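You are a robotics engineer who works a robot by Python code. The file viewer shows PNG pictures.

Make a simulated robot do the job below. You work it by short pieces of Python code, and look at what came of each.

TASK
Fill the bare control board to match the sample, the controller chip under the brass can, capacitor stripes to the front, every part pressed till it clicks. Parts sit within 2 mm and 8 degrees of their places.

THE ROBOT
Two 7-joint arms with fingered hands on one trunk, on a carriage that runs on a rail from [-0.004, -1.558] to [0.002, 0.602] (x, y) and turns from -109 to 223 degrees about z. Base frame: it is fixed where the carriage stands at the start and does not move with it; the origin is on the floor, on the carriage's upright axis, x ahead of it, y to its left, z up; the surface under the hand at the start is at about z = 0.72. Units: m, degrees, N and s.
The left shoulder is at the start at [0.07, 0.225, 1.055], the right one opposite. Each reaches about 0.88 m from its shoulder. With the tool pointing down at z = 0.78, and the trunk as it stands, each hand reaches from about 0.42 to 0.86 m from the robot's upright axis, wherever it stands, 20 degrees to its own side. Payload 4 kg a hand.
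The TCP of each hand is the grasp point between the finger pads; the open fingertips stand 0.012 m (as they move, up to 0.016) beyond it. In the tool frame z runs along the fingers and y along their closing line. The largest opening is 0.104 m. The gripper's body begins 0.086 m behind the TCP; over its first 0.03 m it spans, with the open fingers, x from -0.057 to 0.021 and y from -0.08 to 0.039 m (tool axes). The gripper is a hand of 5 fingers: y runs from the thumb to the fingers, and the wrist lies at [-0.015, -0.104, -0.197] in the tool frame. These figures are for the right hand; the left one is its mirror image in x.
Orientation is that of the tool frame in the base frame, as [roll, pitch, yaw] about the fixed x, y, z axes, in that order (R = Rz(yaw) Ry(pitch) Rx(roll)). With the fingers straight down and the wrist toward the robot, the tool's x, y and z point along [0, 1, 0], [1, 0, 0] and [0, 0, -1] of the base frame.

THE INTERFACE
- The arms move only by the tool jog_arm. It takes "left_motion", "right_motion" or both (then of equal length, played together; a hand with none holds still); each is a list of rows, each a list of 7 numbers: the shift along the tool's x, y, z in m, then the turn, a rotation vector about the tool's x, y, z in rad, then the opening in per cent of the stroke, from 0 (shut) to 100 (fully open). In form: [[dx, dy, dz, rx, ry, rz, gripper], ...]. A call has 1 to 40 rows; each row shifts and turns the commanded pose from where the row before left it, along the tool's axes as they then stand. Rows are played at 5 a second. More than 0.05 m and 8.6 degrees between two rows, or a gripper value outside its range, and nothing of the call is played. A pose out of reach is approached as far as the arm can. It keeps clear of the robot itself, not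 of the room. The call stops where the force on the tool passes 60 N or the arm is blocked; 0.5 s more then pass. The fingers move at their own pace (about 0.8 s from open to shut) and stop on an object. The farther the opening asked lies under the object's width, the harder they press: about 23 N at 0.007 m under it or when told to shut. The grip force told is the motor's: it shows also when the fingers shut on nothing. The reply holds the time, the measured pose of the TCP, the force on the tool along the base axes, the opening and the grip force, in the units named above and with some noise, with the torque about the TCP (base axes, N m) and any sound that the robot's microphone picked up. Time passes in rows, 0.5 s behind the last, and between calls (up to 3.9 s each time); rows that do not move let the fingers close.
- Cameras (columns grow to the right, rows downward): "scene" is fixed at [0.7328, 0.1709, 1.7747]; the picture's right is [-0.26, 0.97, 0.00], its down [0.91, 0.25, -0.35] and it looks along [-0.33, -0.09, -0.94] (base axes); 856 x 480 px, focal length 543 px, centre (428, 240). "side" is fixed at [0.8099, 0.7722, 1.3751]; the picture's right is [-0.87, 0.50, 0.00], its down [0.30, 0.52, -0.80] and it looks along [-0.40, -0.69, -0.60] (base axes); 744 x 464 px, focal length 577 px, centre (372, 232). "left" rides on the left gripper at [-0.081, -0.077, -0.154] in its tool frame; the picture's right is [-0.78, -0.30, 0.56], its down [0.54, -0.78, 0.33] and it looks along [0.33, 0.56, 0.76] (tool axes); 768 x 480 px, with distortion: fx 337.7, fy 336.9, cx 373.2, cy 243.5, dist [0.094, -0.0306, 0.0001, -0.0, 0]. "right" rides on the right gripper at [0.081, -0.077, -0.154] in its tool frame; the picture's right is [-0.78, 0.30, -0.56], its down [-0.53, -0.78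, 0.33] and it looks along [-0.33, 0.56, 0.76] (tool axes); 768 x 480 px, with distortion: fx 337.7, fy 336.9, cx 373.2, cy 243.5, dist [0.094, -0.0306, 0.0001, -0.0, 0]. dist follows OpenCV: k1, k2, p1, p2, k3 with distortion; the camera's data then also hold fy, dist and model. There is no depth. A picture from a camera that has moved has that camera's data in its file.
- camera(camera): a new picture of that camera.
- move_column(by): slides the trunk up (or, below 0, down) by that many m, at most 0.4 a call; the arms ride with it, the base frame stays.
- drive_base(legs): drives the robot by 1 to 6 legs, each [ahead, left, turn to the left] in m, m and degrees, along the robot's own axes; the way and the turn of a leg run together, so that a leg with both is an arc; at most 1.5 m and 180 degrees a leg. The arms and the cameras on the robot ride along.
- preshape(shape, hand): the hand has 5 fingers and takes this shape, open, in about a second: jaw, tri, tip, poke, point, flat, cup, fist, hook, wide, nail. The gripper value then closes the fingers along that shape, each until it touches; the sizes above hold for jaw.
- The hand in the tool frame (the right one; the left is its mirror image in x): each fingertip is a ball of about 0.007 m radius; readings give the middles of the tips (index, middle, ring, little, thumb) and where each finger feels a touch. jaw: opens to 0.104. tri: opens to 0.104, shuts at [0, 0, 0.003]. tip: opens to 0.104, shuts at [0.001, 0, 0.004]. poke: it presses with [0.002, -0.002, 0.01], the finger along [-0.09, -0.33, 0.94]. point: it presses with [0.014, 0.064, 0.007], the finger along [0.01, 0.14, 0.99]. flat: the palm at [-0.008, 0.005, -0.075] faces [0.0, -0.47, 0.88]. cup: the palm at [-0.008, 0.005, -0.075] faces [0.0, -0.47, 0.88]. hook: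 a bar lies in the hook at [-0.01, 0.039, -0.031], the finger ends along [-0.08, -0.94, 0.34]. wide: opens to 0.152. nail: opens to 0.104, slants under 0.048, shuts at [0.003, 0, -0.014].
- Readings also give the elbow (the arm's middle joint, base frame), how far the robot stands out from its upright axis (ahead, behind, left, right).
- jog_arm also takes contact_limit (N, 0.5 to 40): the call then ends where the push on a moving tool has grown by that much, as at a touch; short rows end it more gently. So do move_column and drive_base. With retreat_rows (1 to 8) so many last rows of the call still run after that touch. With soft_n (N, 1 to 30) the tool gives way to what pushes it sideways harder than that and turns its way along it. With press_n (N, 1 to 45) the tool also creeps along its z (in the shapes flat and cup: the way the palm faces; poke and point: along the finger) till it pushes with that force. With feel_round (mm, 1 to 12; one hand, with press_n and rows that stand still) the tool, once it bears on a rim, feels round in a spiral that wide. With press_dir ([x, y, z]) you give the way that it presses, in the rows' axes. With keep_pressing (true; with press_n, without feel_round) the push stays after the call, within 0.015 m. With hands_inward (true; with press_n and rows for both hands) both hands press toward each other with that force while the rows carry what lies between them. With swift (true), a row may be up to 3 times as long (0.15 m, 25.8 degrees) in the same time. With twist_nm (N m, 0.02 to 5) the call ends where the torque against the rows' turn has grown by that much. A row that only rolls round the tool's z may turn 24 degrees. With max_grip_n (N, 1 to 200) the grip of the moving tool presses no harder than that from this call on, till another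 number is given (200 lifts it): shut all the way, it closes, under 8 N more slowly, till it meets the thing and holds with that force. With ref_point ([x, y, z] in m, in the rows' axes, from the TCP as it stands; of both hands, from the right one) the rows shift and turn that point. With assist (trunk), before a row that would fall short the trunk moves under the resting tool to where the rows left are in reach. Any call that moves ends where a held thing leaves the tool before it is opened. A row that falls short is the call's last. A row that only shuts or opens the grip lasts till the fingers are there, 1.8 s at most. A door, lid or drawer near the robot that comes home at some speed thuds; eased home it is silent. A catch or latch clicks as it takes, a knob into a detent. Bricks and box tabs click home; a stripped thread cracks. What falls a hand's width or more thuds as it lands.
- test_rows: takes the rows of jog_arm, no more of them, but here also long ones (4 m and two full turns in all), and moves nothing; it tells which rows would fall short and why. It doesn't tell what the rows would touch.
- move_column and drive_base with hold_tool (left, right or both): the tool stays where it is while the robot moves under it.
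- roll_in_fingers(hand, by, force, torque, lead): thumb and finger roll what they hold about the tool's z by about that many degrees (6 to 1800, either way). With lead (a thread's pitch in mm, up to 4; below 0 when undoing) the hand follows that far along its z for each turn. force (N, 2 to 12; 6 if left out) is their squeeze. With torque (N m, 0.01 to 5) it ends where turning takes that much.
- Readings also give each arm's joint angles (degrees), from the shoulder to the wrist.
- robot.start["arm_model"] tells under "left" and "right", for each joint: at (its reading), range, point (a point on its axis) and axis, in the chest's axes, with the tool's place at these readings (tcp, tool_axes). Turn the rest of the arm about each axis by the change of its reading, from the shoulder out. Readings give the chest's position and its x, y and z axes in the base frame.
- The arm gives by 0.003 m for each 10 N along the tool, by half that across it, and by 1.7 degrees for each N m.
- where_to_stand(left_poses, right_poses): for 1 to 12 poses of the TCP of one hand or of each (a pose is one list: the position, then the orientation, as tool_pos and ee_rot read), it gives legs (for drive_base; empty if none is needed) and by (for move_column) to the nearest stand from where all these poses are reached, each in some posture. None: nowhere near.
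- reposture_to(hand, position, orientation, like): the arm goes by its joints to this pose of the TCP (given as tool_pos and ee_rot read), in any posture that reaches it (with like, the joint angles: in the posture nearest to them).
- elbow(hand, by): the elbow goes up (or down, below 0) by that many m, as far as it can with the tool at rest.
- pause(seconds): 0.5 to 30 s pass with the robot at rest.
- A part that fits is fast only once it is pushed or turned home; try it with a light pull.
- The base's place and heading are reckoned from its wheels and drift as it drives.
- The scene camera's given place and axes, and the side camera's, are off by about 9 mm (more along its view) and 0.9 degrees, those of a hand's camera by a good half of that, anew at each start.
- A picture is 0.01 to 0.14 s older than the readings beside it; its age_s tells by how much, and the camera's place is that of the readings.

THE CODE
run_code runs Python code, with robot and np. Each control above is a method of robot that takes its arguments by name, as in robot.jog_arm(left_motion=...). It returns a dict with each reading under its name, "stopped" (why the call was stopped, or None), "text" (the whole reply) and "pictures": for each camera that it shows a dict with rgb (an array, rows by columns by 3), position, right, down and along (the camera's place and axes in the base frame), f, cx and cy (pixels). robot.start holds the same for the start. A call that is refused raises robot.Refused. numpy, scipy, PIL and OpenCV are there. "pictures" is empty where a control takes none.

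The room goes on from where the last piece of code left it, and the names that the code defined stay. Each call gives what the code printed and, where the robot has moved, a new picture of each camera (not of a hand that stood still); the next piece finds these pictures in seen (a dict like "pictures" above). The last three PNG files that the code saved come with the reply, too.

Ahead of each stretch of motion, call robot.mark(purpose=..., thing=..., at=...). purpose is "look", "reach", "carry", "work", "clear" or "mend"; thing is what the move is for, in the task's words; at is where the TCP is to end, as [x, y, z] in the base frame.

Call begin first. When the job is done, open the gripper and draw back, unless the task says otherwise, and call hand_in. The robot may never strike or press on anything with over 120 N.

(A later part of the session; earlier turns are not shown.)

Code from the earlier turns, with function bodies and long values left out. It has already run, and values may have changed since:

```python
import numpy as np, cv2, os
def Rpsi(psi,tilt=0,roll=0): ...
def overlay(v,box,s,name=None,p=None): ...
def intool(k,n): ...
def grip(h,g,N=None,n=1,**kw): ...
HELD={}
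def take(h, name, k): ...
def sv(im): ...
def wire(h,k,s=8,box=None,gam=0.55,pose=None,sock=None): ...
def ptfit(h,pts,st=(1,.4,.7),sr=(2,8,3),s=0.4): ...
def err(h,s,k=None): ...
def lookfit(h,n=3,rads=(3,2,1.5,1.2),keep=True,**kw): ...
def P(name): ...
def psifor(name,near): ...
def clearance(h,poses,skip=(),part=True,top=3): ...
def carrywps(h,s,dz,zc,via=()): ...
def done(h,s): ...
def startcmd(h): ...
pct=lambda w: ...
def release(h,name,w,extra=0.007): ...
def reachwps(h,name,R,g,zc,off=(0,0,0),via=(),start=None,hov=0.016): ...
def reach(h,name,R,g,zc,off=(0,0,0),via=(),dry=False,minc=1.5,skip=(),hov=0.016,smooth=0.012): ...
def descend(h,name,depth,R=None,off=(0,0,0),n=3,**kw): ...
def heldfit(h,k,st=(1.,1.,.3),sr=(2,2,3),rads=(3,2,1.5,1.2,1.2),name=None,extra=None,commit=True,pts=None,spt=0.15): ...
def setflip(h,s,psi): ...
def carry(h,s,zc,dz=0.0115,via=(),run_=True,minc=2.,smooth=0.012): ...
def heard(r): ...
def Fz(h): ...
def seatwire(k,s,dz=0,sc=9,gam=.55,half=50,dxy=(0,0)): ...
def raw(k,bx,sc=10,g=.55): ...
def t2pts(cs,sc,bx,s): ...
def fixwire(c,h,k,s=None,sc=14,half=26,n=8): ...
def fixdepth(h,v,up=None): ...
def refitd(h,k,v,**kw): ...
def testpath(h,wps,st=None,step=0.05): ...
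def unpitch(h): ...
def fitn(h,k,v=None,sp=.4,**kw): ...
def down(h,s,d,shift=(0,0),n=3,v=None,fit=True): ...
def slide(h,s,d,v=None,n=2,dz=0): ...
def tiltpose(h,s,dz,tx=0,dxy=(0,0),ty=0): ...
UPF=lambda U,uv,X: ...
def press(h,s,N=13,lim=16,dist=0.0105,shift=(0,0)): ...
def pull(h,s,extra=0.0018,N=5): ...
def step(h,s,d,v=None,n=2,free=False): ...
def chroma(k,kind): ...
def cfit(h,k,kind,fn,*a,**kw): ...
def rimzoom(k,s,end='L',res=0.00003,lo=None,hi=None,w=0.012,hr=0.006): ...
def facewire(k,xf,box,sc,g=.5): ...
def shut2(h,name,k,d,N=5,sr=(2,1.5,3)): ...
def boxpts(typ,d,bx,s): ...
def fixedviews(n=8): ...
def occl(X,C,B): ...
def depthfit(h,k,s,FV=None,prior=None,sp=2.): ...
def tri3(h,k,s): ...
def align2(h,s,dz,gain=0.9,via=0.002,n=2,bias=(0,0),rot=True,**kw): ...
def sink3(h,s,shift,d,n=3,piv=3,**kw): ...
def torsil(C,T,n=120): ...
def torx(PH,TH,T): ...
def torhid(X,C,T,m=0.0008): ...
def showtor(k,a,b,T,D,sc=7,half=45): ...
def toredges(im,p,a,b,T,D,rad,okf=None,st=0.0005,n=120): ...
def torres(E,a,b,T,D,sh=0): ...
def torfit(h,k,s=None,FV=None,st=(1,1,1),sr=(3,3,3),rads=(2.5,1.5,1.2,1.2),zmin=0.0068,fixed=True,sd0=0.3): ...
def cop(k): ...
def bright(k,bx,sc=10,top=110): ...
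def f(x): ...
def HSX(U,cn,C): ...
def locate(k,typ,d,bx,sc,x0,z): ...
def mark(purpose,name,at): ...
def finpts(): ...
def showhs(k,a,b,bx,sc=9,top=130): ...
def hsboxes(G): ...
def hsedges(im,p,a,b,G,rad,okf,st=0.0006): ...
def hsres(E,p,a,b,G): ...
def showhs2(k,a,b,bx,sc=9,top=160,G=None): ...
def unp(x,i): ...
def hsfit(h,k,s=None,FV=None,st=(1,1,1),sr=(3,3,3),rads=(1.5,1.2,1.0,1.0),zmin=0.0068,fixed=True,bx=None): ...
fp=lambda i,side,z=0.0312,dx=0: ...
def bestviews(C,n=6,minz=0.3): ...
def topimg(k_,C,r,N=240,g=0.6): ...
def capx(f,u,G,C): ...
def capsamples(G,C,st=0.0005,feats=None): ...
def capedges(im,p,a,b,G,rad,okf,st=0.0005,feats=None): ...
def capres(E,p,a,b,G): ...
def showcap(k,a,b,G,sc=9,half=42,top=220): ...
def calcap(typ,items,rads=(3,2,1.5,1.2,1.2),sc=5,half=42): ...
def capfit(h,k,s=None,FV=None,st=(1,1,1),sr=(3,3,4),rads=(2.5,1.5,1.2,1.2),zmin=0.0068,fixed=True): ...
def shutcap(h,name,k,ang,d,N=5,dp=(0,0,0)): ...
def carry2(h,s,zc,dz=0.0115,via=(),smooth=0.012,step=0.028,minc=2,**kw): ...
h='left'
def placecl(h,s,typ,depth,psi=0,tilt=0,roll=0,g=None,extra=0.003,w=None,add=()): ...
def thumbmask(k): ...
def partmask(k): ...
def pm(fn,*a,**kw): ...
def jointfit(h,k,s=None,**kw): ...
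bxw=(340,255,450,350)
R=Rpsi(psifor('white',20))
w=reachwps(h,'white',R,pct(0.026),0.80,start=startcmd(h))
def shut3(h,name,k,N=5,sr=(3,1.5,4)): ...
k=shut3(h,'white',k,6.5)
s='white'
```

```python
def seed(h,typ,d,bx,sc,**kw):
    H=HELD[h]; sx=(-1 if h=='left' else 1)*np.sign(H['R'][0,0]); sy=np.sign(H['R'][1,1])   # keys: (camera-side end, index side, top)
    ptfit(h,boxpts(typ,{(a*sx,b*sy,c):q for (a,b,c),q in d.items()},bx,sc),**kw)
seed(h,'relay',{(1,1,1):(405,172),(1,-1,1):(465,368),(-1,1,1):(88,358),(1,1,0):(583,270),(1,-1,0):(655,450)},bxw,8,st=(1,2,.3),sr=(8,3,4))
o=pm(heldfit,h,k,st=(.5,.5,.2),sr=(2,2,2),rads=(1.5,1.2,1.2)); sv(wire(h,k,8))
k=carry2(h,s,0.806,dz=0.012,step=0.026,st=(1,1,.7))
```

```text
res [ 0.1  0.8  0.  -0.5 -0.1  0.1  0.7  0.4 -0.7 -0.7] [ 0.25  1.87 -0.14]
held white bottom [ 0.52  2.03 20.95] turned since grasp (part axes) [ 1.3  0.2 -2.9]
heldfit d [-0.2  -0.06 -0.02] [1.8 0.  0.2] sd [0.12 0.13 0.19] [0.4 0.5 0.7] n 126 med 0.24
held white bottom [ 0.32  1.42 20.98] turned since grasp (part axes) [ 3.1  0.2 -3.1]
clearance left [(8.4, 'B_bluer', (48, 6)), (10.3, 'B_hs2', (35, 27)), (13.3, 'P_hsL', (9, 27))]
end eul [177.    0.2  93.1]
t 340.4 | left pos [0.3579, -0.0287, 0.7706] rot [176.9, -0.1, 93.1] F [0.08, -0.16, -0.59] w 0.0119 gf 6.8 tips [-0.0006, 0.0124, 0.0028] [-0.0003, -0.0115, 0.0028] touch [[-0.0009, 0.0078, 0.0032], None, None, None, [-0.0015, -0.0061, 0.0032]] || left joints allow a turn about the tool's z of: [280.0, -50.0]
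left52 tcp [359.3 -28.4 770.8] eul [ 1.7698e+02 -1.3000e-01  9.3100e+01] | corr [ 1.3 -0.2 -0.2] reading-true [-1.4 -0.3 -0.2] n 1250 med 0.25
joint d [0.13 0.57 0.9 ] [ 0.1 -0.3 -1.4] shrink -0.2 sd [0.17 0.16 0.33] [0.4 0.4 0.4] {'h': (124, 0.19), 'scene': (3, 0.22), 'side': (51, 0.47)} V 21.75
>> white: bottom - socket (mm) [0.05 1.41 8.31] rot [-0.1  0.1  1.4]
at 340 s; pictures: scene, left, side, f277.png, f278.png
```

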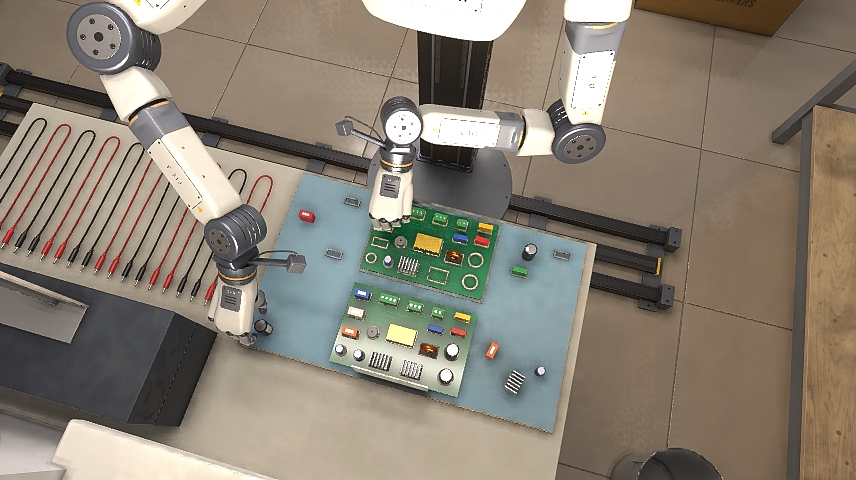

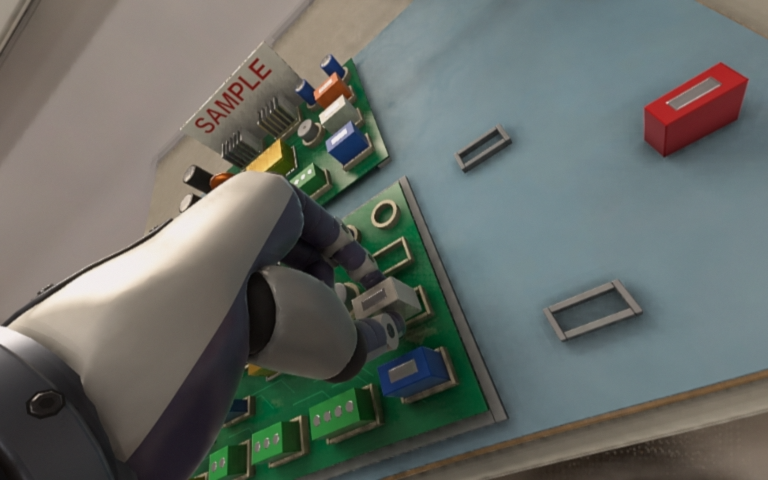

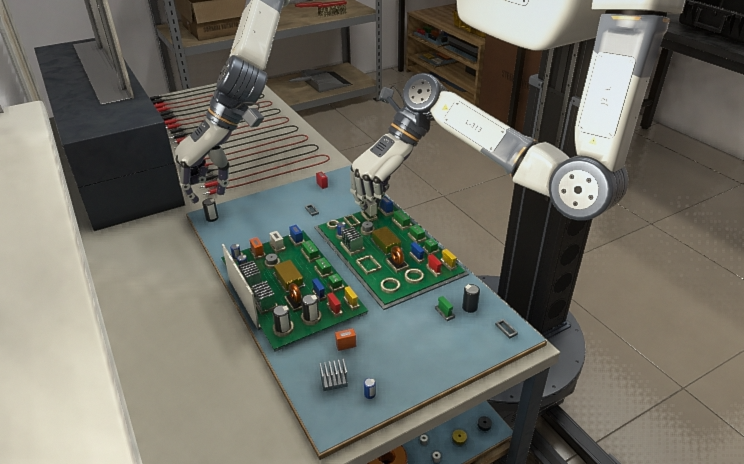

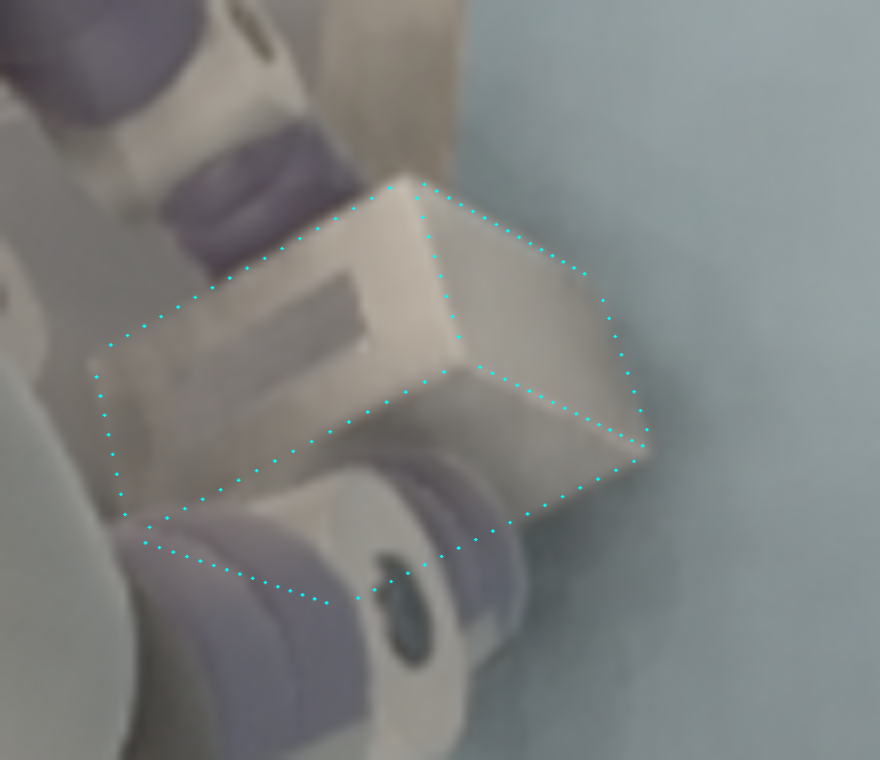

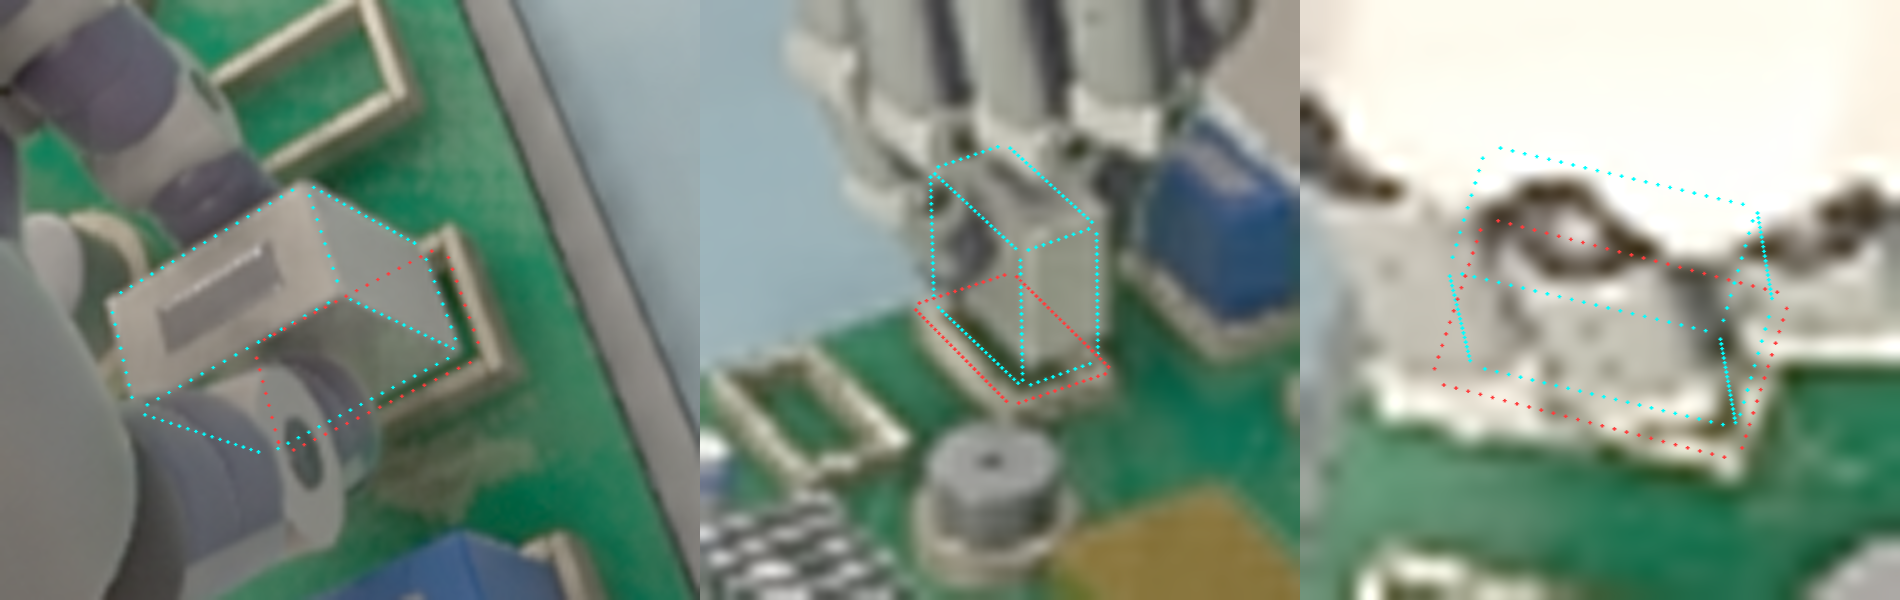

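```python
fixdepth(h,0.0203); err(h,s,k)
o=pm(heldfit,h,k,st=(.5,.5,.1),sr=(2,2,2),rads=(1.5,1.2,1.2)); err(h,s,k)
sv(fixwire('side',h,k,s,sc=20,half=20)); sv(np.hstack([wire(h,k,8),cv2.resize(raw(k,(385,275,440,323),16),(871,760))]))
```

```text
held white bottom [-0.31  1.25 20.4 ] turned since grasp (part axes) [ 3.2  0.5 -1.7]
>> white: bottom - socket (mm) [-0.69  0.65  9.75] rot [-0.1  0.1  1.4]
heldfit d [-0.08  0.05 -0.01] [ 0.2 -0.3  0.7] sd [0.08 0.09 0.1 ] [0.4 0.4 0.4] n 125 med 0.2
held white bottom [-0.48  1.23 20.39] turned since grasp (part axes) [ 3.4  0.8 -2.4]
>> white: bottom - socket (mm) [-0.71  0.47  9.76] rot [-0.3  0.3  0.6]
at 340 s; pictures: f279.png, f280.png
```

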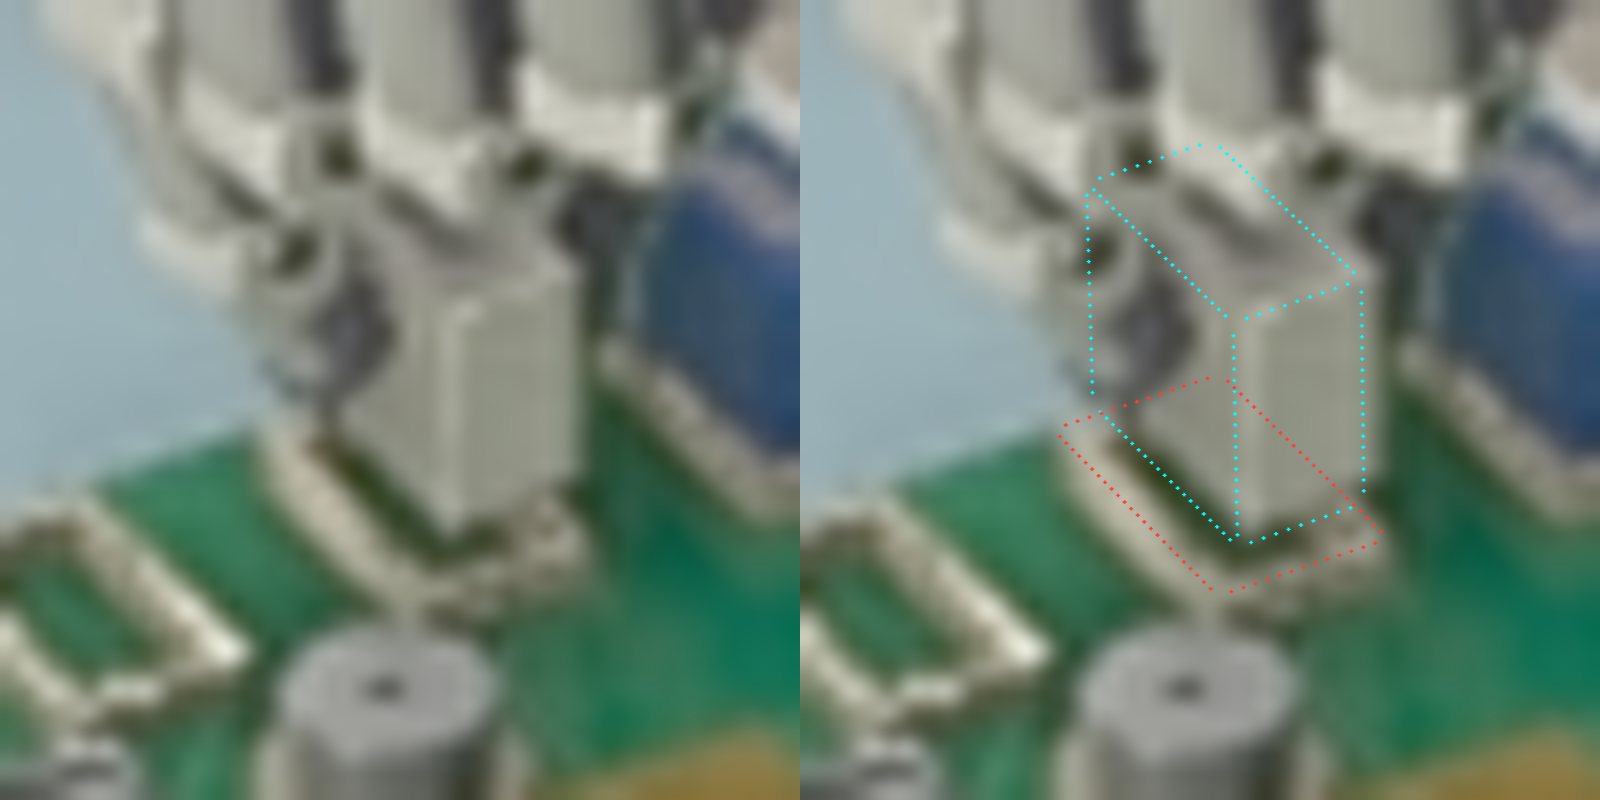

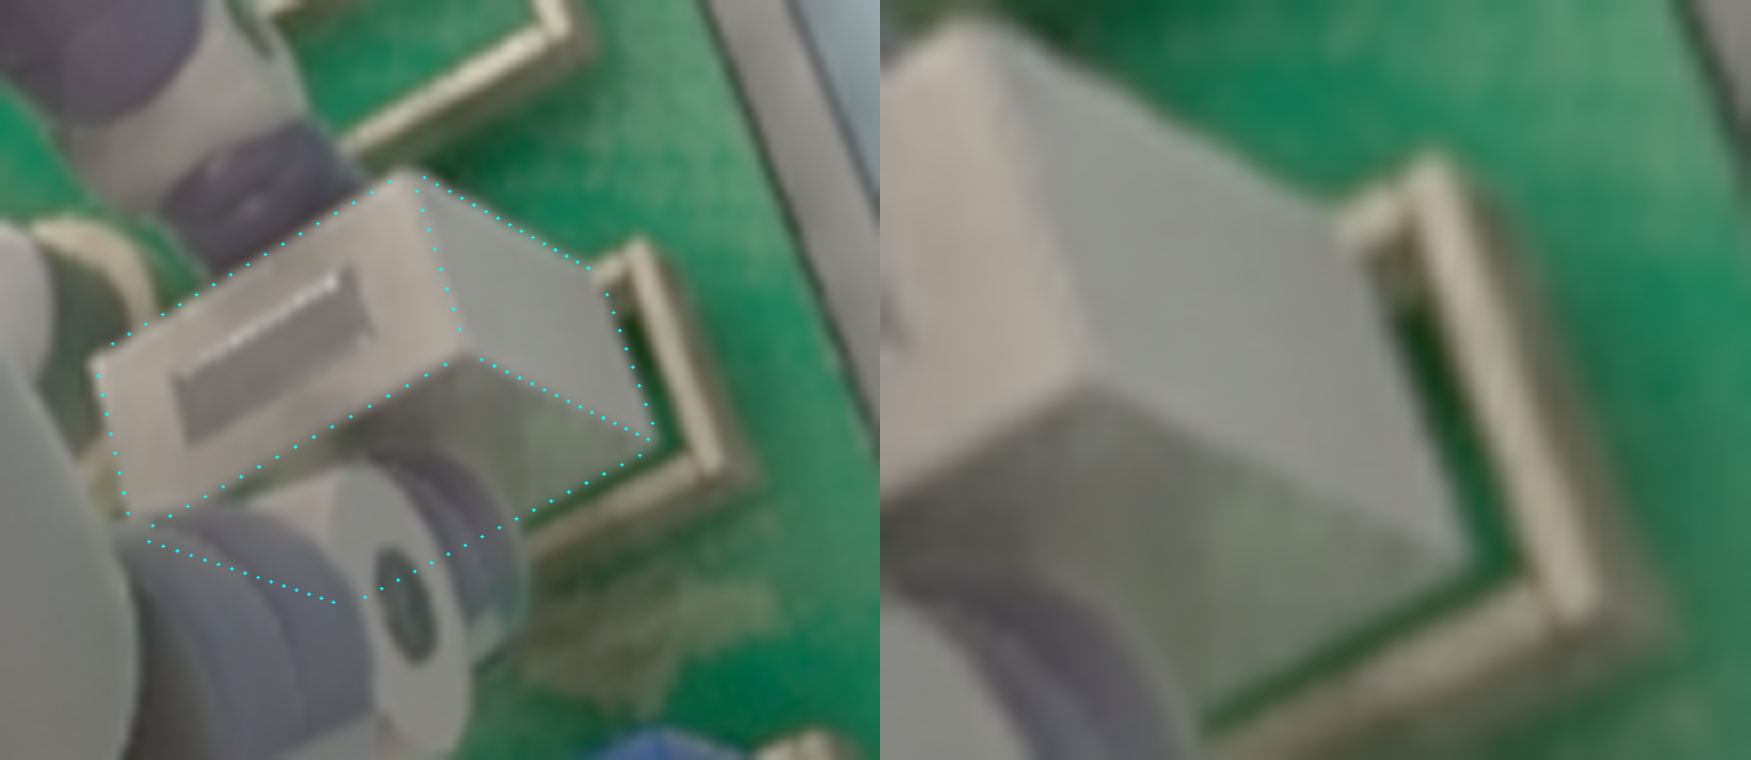

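```python
k=align2(h,s,0.0073,st=(.4,.4,.1),sr=(1.5,1.5,1.5),wf=0.2,rads=(1.5,1.2,1.2),zmin=0.005,gain=1.0); sv(np.hstack([wire(h,k,8),cv2.resize(raw(k,(385,275,440,323),16),(871,760))]))
```

```text
t 341.3 | left pos [0.3592, -0.0285, 0.7675] rot [176.4, -0.2, 92.5] F [0.01, -0.13, 0.39] w 0.0119 gf 5.8 tips [-0.0006, 0.0124, 0.0028] [-0.0003, -0.0115, 0.0028] touch [[-0.0016, 0.0084, 0.0036], None, None, None, [-0.001, -0.0057, 0.0036]] || left joints allow a turn about the tool's z of: [280.0, -50.0]
left53 tcp [360.1 -29.2 768.3] eul [176.54  -0.19  92.63] | corr [ 0.8  0.4 -0.6] reading-true [-0.9  0.7 -0.8] n 1203 med 0.24
joint d [ 0.02 -0.06 -0.  ] [-0.1 -0.5 -0.3] shrink -0.09 sd [0.09 0.1  0.1 ] [0.4 0.5 0.4] {'h': (124, 0.21), 'scene': (1, 0.5), 'side': (54, 0.77)} V 20.29
>> white: bottom - socket (mm) [ 0.22 -0.48  7.26] rot [-0.8 -0.3  0.4]
at 341 s; pictures: scene, side, f281.png, f282.png
```

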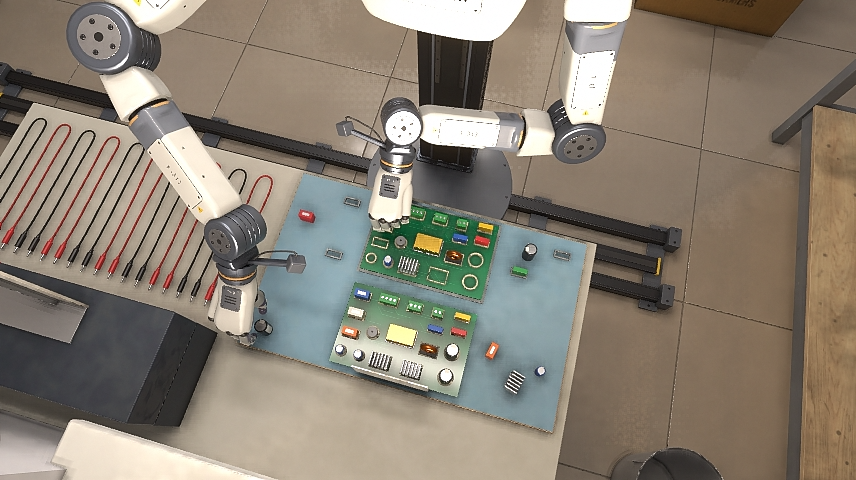

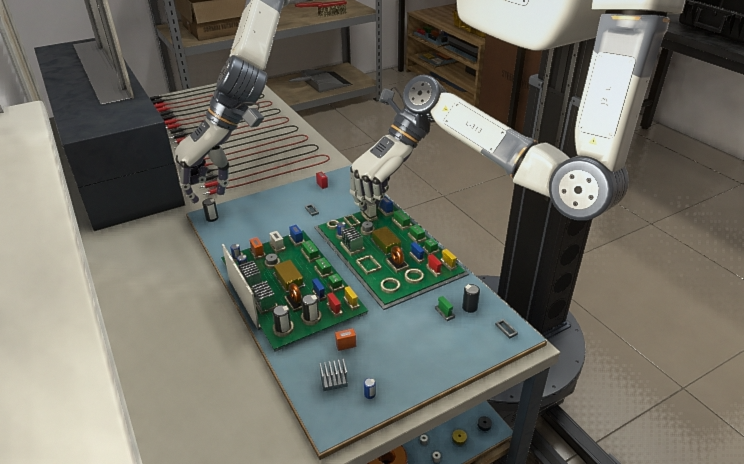

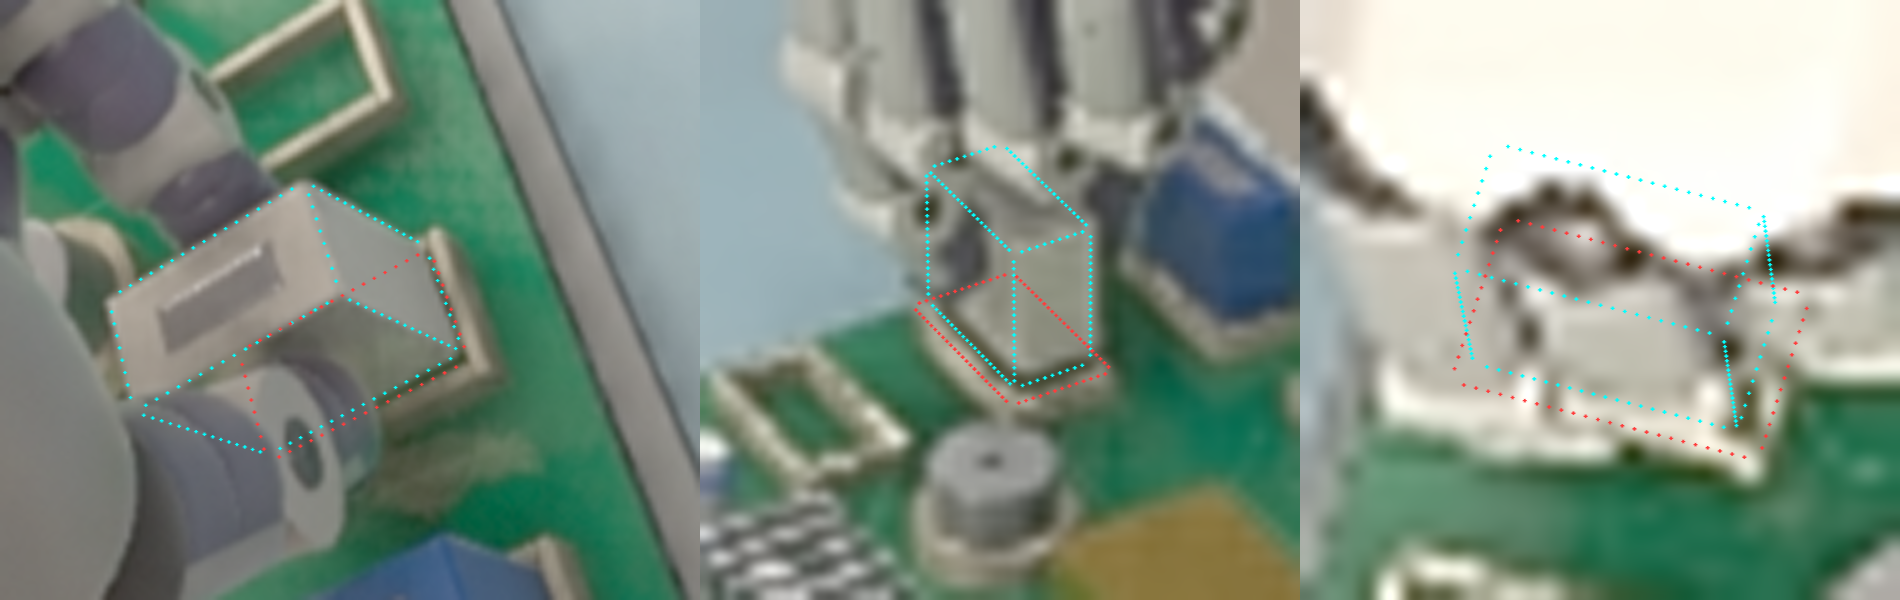

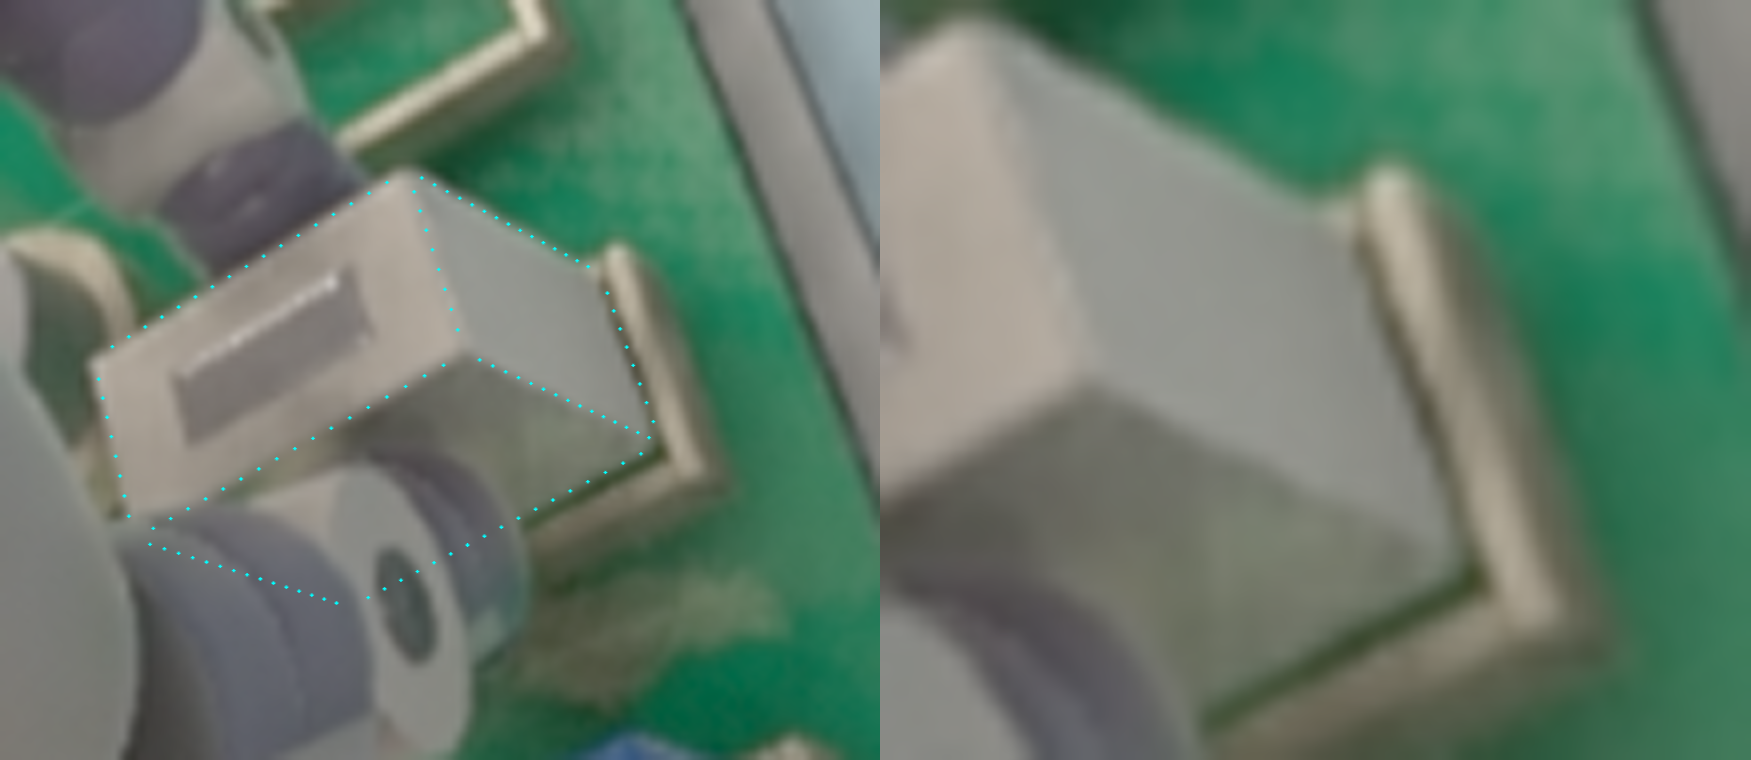

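```python
k=sink3(h,s,(0.1,0.5),4.0,st=(.4,.4,.15),sr=(1.5,3,1.5),wf=0.2,rads=(1.5,1.2,1.2)); sv(np.hstack([wire(h,k,8),cv2.resize(raw(k,(385,275,440,323),16),(871,760))]))
```

```text
t 342.8 | left pos [0.3598, -0.0278, 0.7652] rot [176.5, -0.2, 92.6] F [-0.09, 0.28, -0.36] w 0.0119 gf 6.8 tips [-0.0012, 0.0119, 0.0046] [-0.0003, -0.0115, 0.0028] touch [[-0.0015, 0.0075, 0.0036], None, None, None, [-0.0007, -0.0061, 0.003]] || left joints allow a turn about the tool's z of: [280.0, -50.0]
left54 tcp [361.  -28.8 764.5] eul [176.56  -0.24  92.62] | corr [ 1.  -0.6 -0.7] reading-true [-1.2  1.   0.7] n 1156 med 0.25
joint d [-0.01 -0.2   0.01] [ 1.2  0.1 -0.1] shrink -0.18 sd [0.11 0.17 0.15] [0.8 0.6 0.4] {'h': (97, 0.09), 'side': (38, 0.64)} V 20.31
>> white: bottom - socket (mm) [0.57 0.01 3.44] rot [-0.7  0.9  0.5]
at 343 s; pictures: scene, left, side, f283.png, f284.png
```

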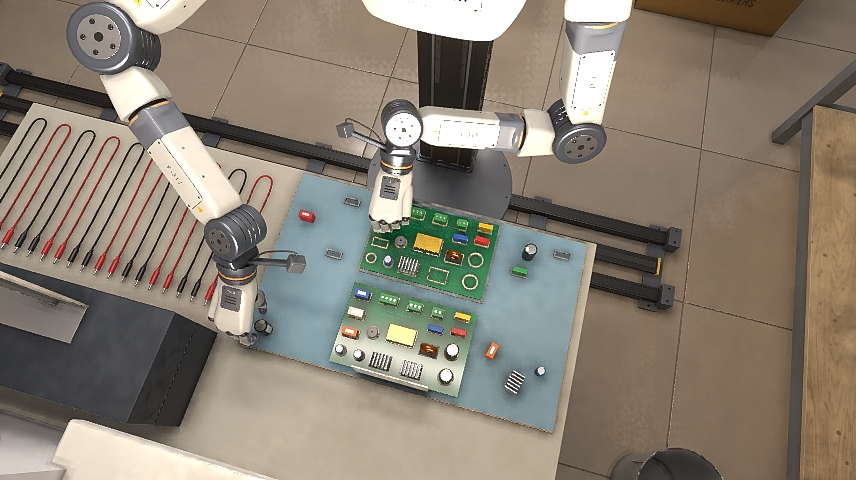

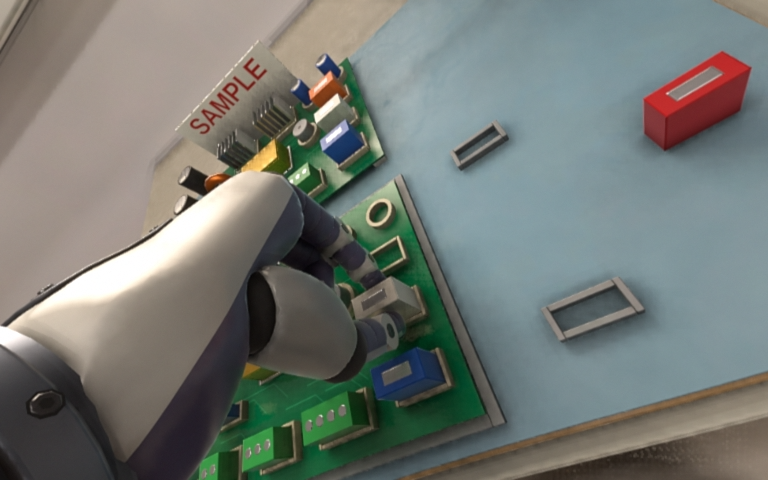

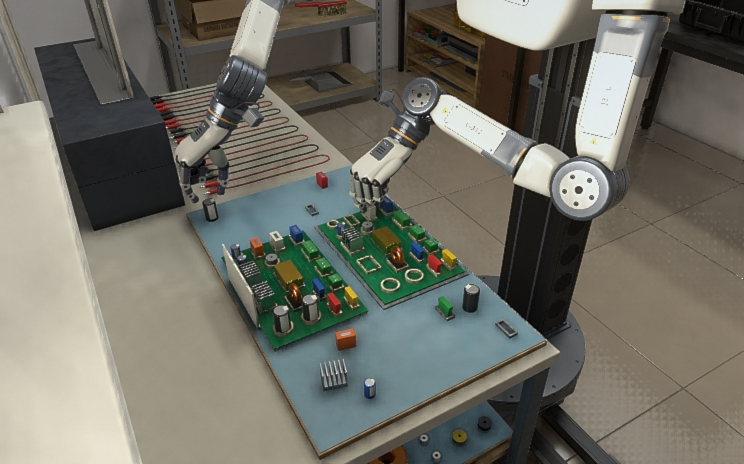

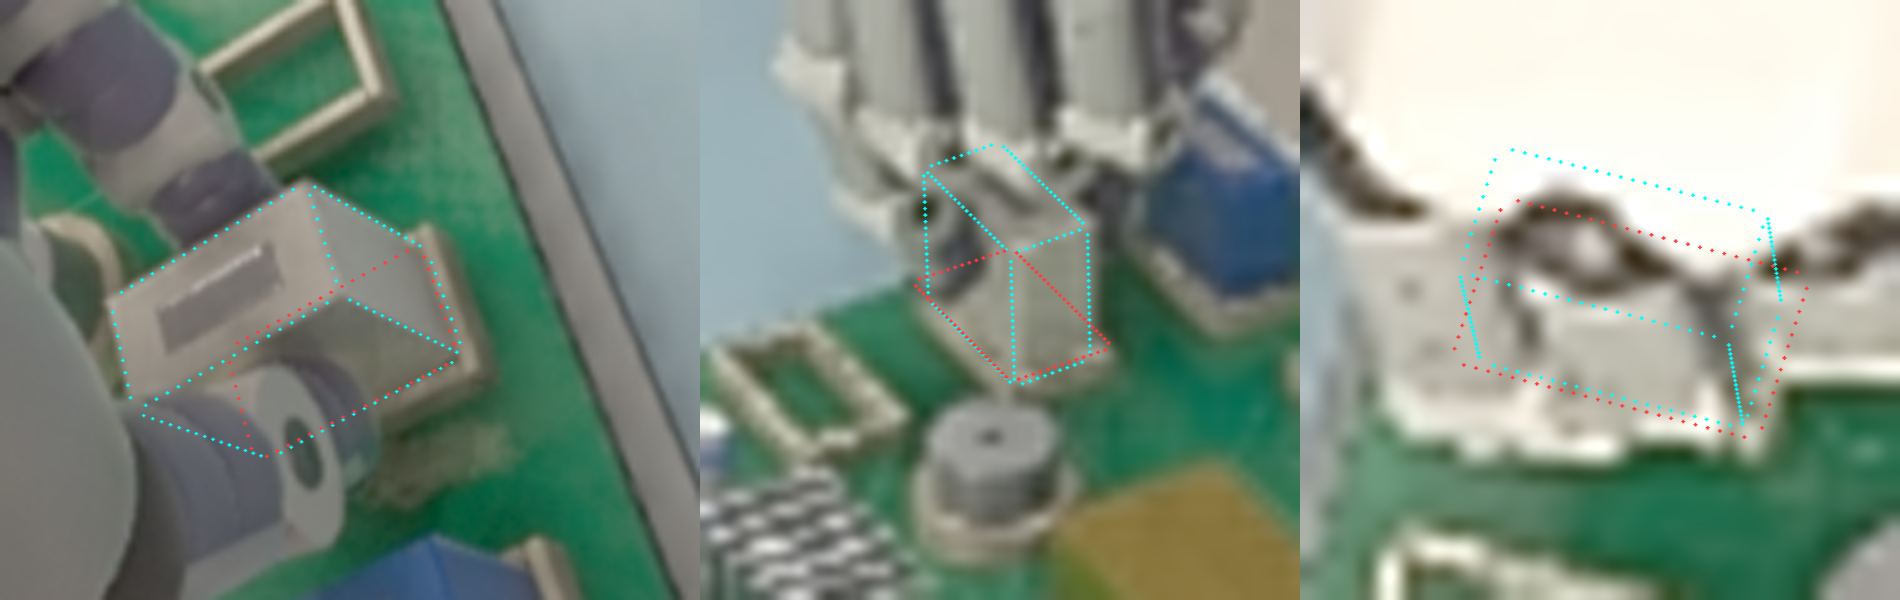

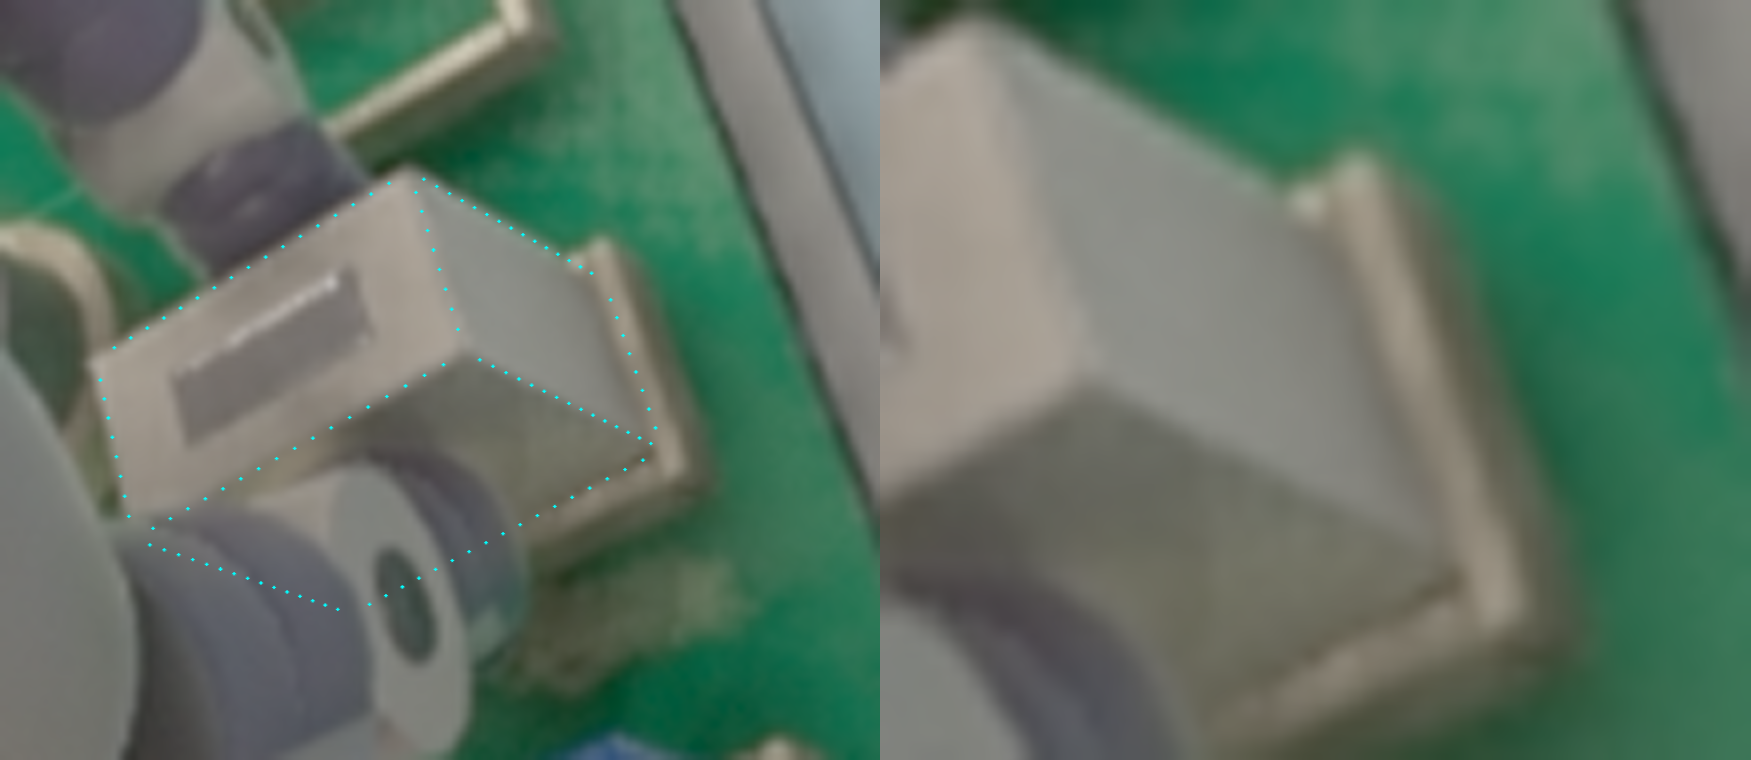

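```python
r=press(h,s,N=11,dist=0.0088,lim=14,shift=(-0.3,0)); ok=heard(r)
if ok: pull(h,s,extra=0.0016)
k=lookfit(h,keep=False); sv(seatwire(k,s,0.0,sc=7,half=55)); print(ok)
```

```text
t 344.6 | left pos [0.3611, -0.0288, 0.7604] rot [176.3, -0.1, 92.6] F [-1.0, 1.9, 9.2] w 0.01 gf 11.2 tips [-0.0012, 0.0119, 0.0046] [0.0005, -0.0113, 0.0026] touch [[-0.0007, 0.0079, 0.0045], None, None, None, [0.0, -0.0055, 0.0031]] || left joints allow a turn about the tool's z of: [280.0, -50.0] || heard: snap
t 345.7 | left pos [0.36, -0.0287, 0.7625] rot [176.6, -0.2, 92.6] F [0.38, -0.28, -1.84] w 0.0094 gf 4.8 tips [-0.001, 0.0134, 0.0048] [-0.0004, -0.0118, 0.0034] touch [[-0.0005, 0.0076, 0.0038], None, None, None, [-0.0009, -0.0062, 0.0037]] || left joints allow a turn about the tool's z of: [280.0, -50.0]
left55 tcp [360.6 -29.  761.6] eul [176.48  -0.28  92.62] | corr [ 0.3 -0.4  0.3] reading-true [-0.6  0.3  0.9] n 1170 med 0.28
['heard: snap']
at 346 s; pictures: scene, side, f285.png
```

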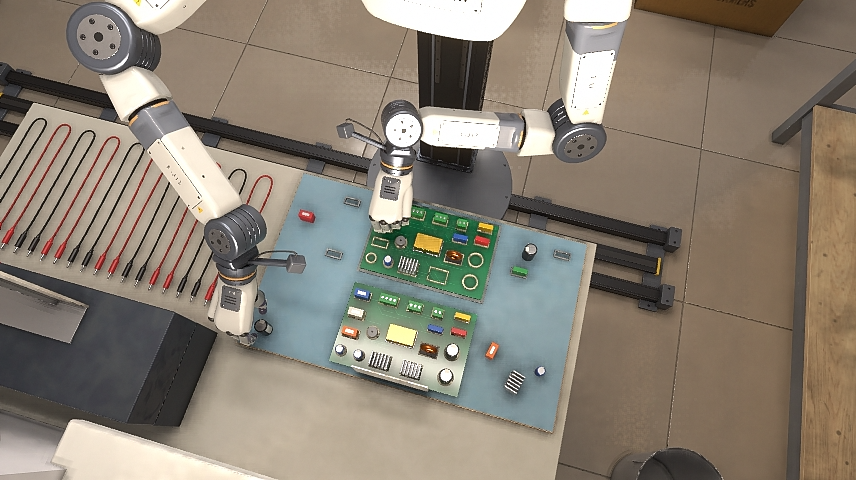

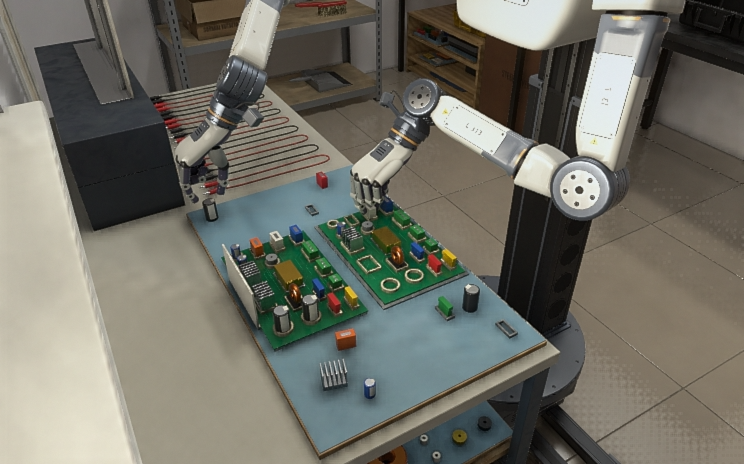

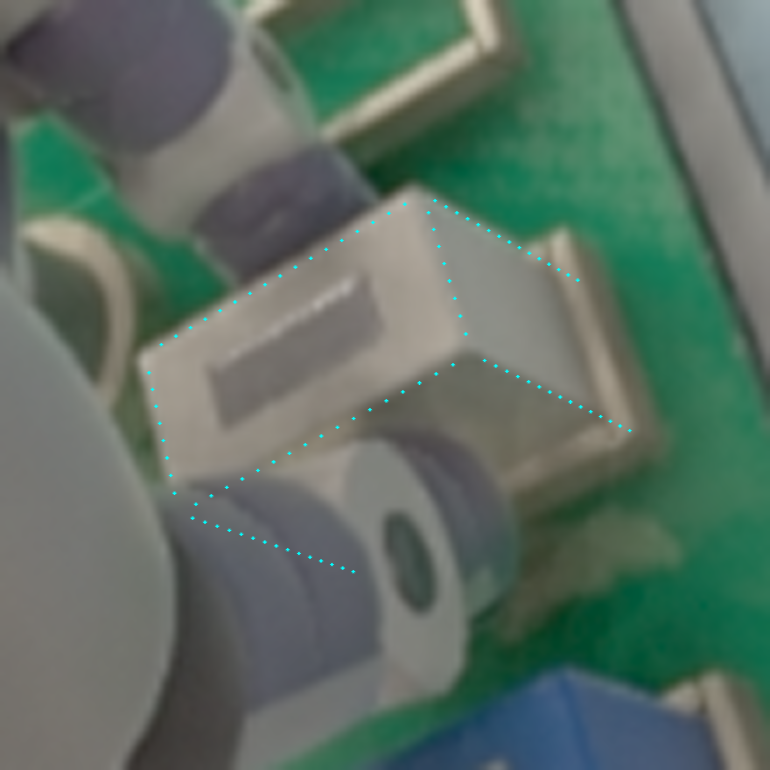

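```python
done(h,'white'); release(h,'white',0.0125,0.002)
R=Rpsi(psifor('orange',70)); print(psifor('orange',70))
w=reachwps(h,'orange',R,pct(0.026),0.80,start=startcmd(h)); tt=testpath(h,w,startcmd(h))
xy,zb,zt,a,typ=P('orange'); clearance(h,[(np.r_[xy,zt-0.0045],R,0.026)],skip=['P_orange'])
k=reach(h,'orange',R,pct(0.026),0.802,skip=['B_white','B_bluer'])
```

```text
t 346.8 | left pos [0.3606, -0.0296, 0.7619] rot [176.5, -0.2, 92.6] F [0.04, 0.08, -1.06] w 0.0144 gf 0.1 tips [-0.0005, 0.0138, 0.0044] [0.0005, -0.0153, 0.0033] touch None || left joints allow a turn about the tool's z of: [280.0, -50.0]
76.5843442542273
every row is in reach
left fingertips at the last pose, as now bent (base frame): [[0.557, 0.251, 0.77], [0.544, 0.236, 0.83], [0.527, 0.236, 0.836], [0.516, 0.24, 0.841], [0.549, 0.222, 0.771]]
clearance left [(9.2, 'mat', (0, 6)), (12.4, 'P_hsL', (0, 3)), (18.7, 'S_red.top', (0, 8))]
clearance left [(10.5, 'P_orange', (50, 0)), (13.2, 'B_hs2', (15, 0)), (16.8, 'mat', (0, 6))]
t 350.6 | left pos [0.5541, 0.2375, 0.7754] rot [179.8, -0.1, 166.4] F [0.4, -0.9, 0.2] w 0.024 gf 0.0 tips [0.0, 0.0194, 0.0039] [-0.0005, -0.0197, 0.0023] touch None || left joints allow a turn about the tool's z of: [270.0, -110.0]
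left56 tcp [553.6 237.2 775. ] eul [179.99   0.   166.4 ] | corr [-0.5 -0.9  1.2] reading-true [0.5 0.3 0.4] n 561 med 0.4
top in tool (array([ 1. ,  0.2, 15.9]), np.float64(-179.8))
at 351 s; pictures: scene, left, side, f286.png
```

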